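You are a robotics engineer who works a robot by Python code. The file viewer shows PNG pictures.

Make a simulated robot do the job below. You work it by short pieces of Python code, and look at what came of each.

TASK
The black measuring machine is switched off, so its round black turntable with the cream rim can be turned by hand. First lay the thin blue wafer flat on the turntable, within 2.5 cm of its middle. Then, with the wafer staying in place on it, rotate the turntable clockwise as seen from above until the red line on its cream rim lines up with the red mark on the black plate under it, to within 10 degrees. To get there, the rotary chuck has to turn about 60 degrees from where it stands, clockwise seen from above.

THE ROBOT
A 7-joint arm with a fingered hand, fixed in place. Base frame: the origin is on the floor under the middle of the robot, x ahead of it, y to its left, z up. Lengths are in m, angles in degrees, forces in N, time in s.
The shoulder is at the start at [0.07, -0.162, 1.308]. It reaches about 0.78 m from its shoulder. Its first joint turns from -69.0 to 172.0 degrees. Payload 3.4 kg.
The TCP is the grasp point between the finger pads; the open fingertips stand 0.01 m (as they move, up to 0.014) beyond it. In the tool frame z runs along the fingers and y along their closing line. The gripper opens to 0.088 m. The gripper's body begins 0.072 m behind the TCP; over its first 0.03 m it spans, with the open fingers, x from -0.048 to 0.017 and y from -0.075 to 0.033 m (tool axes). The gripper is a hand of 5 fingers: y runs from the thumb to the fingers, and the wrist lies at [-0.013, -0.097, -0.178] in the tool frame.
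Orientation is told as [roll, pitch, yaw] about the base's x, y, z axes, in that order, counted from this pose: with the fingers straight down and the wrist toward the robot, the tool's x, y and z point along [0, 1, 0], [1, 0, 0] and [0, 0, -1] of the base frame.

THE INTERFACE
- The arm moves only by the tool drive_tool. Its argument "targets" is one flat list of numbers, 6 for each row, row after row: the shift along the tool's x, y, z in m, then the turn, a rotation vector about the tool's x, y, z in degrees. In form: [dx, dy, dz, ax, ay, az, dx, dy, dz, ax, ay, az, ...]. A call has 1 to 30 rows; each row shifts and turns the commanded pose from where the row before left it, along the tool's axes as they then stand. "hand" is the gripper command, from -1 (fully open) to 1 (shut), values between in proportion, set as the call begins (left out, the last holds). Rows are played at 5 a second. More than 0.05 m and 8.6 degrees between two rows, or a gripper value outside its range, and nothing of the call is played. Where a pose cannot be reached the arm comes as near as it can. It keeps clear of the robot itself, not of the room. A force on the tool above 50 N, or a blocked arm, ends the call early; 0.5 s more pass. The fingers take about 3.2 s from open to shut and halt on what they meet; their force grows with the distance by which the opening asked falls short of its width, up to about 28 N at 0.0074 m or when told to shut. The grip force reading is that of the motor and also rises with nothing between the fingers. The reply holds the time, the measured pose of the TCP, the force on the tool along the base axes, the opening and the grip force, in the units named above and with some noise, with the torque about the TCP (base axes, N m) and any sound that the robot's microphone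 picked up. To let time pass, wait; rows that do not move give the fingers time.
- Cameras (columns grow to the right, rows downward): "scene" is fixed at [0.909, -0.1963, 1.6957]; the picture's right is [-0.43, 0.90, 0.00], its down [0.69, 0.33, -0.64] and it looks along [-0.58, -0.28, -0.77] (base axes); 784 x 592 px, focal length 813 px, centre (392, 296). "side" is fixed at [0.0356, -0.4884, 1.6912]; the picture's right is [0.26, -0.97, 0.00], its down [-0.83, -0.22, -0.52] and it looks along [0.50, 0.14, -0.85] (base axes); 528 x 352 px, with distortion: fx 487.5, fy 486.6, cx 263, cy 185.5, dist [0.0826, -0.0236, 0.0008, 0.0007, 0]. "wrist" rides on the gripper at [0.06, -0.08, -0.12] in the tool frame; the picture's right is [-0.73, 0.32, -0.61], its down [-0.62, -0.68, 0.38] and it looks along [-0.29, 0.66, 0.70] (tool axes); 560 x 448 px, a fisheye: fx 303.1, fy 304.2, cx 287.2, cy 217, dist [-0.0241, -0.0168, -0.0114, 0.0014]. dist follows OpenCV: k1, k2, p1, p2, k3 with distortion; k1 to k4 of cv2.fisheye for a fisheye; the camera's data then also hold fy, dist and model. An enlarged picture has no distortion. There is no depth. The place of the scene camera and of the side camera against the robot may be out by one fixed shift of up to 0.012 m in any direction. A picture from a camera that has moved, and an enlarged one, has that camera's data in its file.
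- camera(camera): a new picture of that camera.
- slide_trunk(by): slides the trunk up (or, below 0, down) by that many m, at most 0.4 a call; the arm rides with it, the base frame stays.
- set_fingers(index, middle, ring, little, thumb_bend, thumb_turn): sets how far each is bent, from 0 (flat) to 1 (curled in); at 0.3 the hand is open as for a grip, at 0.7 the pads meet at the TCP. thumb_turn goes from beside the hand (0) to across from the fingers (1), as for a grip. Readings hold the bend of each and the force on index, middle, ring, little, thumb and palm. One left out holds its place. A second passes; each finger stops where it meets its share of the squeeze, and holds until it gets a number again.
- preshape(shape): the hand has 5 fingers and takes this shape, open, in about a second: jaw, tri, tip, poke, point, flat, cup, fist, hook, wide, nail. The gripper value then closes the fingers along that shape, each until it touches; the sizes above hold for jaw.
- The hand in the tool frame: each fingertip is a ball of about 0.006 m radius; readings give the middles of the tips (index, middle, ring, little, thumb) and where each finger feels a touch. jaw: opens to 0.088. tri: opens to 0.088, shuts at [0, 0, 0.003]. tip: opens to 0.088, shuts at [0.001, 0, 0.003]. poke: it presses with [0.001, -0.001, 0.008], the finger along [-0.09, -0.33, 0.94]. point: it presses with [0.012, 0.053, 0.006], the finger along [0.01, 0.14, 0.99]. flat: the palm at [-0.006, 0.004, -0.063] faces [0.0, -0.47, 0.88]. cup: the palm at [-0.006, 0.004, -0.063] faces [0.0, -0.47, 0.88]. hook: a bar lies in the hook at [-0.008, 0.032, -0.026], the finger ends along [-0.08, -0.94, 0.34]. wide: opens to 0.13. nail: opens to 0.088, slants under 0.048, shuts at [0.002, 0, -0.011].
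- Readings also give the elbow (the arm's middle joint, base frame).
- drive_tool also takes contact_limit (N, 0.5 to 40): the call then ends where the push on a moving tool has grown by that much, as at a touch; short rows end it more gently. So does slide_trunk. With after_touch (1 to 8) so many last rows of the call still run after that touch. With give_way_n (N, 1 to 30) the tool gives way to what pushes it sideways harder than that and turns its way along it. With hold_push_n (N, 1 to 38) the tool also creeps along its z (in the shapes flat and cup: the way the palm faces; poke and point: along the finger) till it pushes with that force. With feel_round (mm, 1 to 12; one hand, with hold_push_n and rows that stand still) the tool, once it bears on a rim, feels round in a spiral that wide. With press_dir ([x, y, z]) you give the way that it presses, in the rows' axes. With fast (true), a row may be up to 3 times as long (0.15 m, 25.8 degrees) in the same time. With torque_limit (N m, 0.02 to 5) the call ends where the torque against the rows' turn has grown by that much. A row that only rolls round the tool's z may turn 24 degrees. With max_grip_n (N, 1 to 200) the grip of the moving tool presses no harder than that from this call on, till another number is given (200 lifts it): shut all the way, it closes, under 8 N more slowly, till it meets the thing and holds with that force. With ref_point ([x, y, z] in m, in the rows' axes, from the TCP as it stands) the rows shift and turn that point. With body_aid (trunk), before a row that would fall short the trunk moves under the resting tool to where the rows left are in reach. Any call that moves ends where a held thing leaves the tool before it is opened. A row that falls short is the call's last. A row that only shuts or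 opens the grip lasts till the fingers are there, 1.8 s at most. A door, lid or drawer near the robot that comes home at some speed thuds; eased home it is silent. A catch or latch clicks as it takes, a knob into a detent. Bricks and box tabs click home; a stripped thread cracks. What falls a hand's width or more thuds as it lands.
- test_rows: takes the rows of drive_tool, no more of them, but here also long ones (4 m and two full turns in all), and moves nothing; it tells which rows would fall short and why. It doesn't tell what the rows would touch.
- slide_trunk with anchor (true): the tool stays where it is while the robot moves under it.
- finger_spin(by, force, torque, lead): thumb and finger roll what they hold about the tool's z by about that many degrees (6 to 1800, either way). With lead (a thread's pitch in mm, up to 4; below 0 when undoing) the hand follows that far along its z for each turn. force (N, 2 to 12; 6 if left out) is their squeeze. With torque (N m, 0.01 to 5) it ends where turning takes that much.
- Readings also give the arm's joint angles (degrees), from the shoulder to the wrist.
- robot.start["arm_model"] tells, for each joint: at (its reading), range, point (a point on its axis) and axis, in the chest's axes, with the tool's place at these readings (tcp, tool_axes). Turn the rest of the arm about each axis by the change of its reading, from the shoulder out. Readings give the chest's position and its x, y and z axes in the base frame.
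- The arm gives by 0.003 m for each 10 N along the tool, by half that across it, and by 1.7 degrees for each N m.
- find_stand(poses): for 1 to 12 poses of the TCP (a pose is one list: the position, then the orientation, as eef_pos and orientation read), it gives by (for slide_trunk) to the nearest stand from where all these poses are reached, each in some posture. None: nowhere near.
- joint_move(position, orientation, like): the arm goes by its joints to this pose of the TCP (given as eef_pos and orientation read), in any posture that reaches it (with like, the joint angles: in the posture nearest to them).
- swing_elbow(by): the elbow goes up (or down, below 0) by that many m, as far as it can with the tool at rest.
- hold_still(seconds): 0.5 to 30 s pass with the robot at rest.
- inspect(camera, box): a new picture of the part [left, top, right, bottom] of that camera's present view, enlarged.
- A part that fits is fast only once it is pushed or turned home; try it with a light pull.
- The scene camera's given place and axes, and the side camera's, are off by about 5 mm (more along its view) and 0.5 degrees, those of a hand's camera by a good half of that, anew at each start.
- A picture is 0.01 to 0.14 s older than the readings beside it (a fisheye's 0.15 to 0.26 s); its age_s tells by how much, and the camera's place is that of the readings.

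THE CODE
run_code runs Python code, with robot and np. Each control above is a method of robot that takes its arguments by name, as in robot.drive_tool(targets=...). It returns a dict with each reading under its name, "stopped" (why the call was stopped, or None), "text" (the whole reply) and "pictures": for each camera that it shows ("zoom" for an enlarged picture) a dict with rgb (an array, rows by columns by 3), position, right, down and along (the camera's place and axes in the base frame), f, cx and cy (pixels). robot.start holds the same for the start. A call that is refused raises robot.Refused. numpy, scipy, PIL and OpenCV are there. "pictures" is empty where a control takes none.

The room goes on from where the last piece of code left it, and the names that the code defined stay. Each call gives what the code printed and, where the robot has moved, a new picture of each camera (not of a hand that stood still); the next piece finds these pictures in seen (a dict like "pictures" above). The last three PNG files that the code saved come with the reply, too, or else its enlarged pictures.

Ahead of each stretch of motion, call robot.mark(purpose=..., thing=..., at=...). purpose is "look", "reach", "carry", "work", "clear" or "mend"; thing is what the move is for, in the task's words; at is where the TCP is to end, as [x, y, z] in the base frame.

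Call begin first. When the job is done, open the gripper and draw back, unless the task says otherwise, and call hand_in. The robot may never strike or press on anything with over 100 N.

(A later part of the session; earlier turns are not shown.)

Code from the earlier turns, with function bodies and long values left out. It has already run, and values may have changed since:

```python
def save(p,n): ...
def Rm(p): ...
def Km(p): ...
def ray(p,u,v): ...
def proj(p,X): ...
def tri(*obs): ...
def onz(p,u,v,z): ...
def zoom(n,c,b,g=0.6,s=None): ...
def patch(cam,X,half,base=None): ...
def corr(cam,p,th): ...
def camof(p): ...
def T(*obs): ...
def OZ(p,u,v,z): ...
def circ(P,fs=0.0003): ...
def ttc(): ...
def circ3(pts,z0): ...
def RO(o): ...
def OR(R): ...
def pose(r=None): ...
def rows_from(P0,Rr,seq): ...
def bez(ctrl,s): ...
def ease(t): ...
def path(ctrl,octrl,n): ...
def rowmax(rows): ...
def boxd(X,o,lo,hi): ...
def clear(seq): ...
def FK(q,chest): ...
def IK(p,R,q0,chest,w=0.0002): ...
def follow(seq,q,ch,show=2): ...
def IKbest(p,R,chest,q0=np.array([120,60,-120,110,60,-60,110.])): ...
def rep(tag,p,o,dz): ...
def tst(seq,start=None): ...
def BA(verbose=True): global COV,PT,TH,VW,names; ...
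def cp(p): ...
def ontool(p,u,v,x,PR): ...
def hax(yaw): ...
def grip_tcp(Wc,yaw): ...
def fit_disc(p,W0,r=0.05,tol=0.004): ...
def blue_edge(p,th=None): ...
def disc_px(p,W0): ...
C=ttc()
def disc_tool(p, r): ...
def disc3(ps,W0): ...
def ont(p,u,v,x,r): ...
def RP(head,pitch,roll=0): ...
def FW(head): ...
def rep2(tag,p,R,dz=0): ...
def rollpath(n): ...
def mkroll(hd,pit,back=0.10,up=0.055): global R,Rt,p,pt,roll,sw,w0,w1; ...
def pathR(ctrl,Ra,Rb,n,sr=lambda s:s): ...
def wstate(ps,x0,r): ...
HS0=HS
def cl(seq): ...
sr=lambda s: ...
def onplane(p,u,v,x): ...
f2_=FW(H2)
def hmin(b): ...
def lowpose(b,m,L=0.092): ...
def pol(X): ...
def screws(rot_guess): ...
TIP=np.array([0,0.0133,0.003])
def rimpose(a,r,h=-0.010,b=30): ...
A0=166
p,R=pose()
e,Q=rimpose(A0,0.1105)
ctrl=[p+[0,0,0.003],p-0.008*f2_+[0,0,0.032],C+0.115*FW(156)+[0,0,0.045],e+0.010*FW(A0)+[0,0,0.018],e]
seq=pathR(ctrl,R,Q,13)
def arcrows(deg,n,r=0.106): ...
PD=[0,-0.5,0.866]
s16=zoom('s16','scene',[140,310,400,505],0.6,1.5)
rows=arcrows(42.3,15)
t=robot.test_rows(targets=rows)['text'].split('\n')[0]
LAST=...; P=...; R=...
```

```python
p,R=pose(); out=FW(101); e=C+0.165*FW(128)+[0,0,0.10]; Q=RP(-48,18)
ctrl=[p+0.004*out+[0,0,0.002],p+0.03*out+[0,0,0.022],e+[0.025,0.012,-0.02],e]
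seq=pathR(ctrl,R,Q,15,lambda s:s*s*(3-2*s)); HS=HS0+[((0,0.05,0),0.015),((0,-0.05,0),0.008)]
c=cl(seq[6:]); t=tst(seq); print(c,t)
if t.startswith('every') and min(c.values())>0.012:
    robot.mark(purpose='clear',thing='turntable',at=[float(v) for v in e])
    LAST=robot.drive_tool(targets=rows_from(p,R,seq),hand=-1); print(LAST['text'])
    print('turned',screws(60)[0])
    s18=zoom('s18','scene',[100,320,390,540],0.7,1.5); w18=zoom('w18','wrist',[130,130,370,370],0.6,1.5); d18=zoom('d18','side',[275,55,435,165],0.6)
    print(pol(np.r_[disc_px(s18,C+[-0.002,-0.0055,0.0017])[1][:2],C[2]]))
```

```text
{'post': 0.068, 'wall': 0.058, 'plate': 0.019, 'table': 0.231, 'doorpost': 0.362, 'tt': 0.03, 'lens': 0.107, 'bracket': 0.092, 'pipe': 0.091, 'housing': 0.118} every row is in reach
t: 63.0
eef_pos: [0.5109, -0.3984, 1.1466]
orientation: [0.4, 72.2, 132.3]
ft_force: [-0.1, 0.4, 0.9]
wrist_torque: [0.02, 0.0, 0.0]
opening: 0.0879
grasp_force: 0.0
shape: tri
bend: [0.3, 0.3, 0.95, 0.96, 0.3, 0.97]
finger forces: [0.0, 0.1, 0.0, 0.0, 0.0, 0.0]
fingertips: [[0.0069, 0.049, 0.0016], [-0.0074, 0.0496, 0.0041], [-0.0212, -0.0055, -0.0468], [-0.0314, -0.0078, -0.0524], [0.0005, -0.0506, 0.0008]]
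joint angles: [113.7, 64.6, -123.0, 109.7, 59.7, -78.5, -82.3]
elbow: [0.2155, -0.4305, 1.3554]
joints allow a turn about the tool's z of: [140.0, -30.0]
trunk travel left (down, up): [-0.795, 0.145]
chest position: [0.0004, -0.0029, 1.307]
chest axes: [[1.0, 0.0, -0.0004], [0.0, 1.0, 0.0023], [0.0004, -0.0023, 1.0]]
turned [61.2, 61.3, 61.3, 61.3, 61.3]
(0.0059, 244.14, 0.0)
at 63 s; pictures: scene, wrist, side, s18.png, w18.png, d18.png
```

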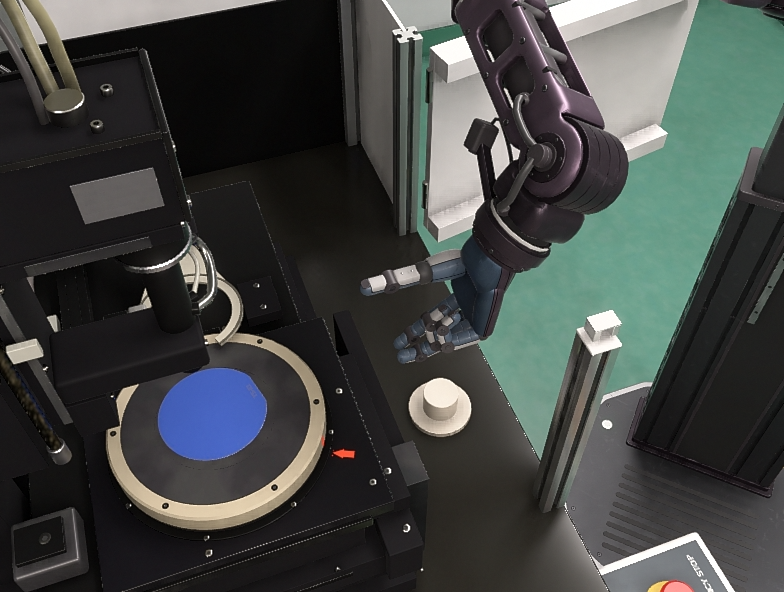

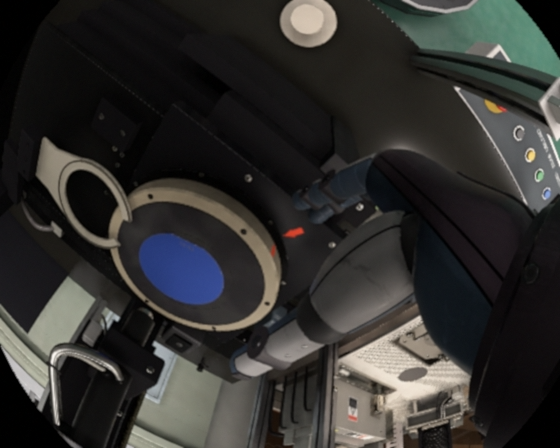

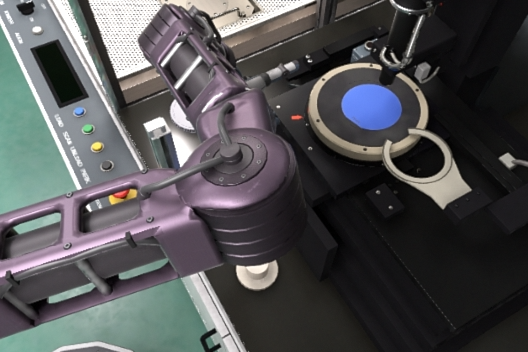

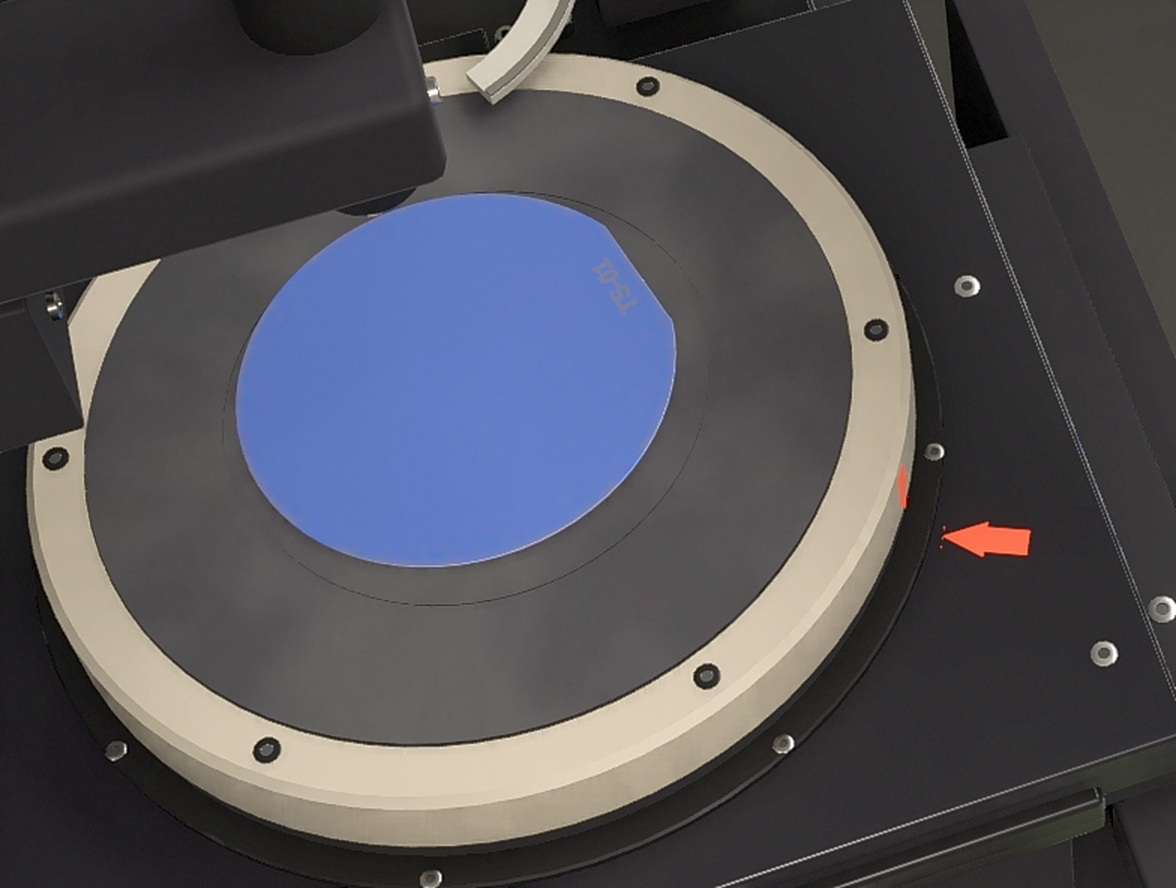

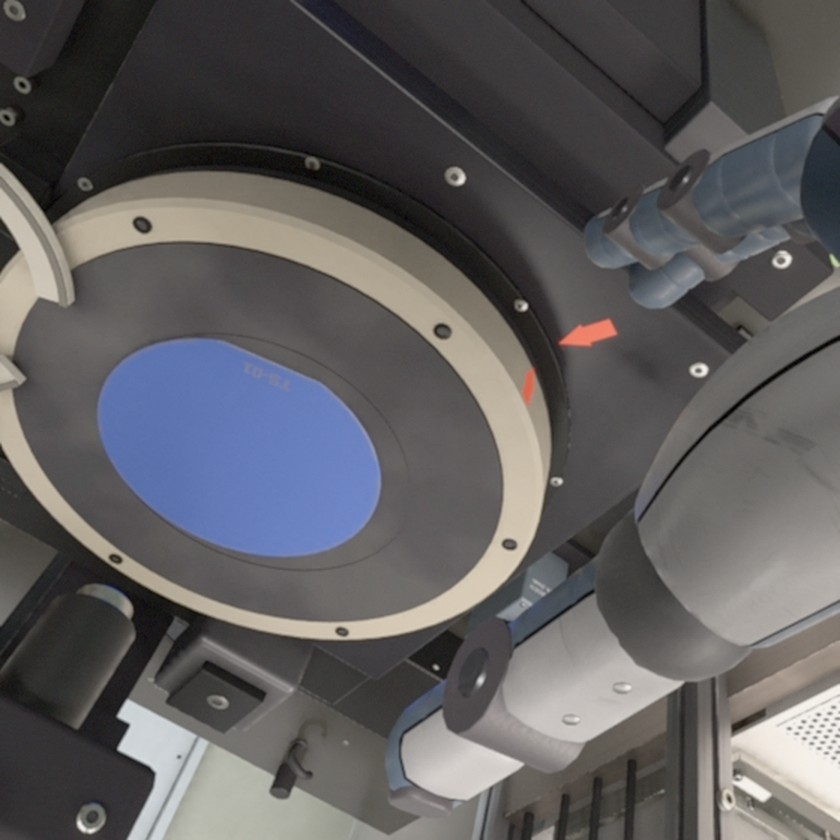

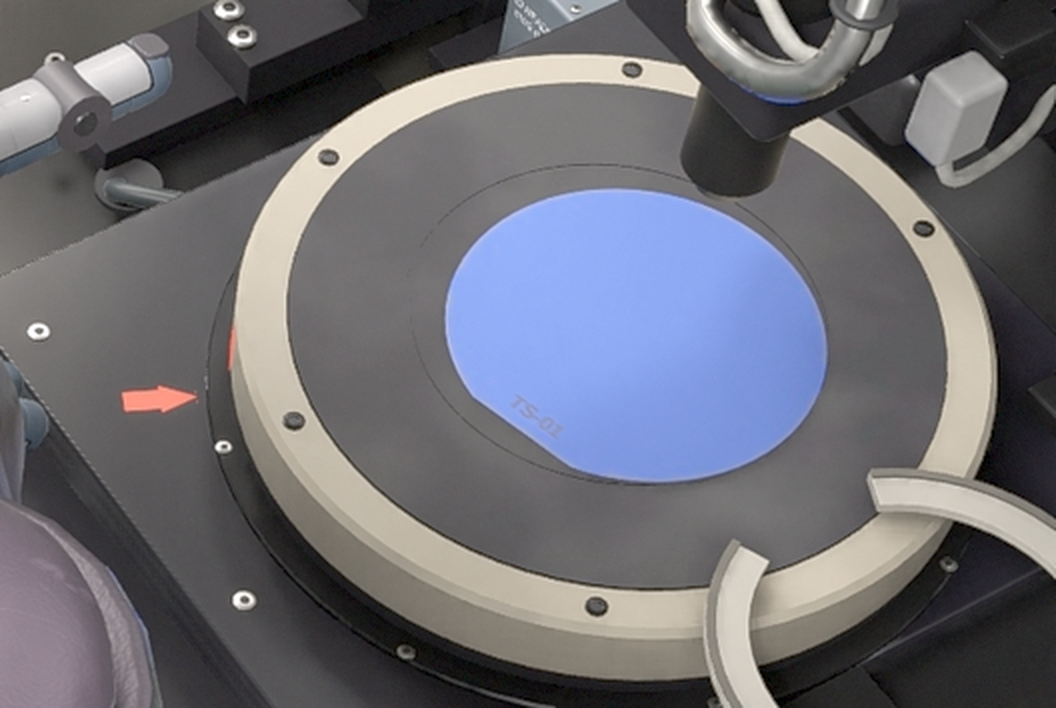

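```python
print('line',pol(T((s18,902/1.5,486/1.5),(d18,232/2,347/2))[0]),'mark',pol(T((s18,943/1.5,537/1.5),(d18,198/2,398/2))[0]))
x=disc3((s18,d18),C+[-0.002,-0.0055,0.0017]); print(pol(x[:3]))
```

```text
line (0.1008, 104.9, -0.0103) mark (0.1088, 105.06, -0.0315)
disc [ 0.6099 -0.5323  1.0491] tilt [ 0.1073 -0.1079] 569 625 0.00017888107598414374
(0.0058, 243.75, 0.0018)
at 63 s; pictures: none, as the robot has not moved
```

Request:
hand_in()

```text
Handed in.
```

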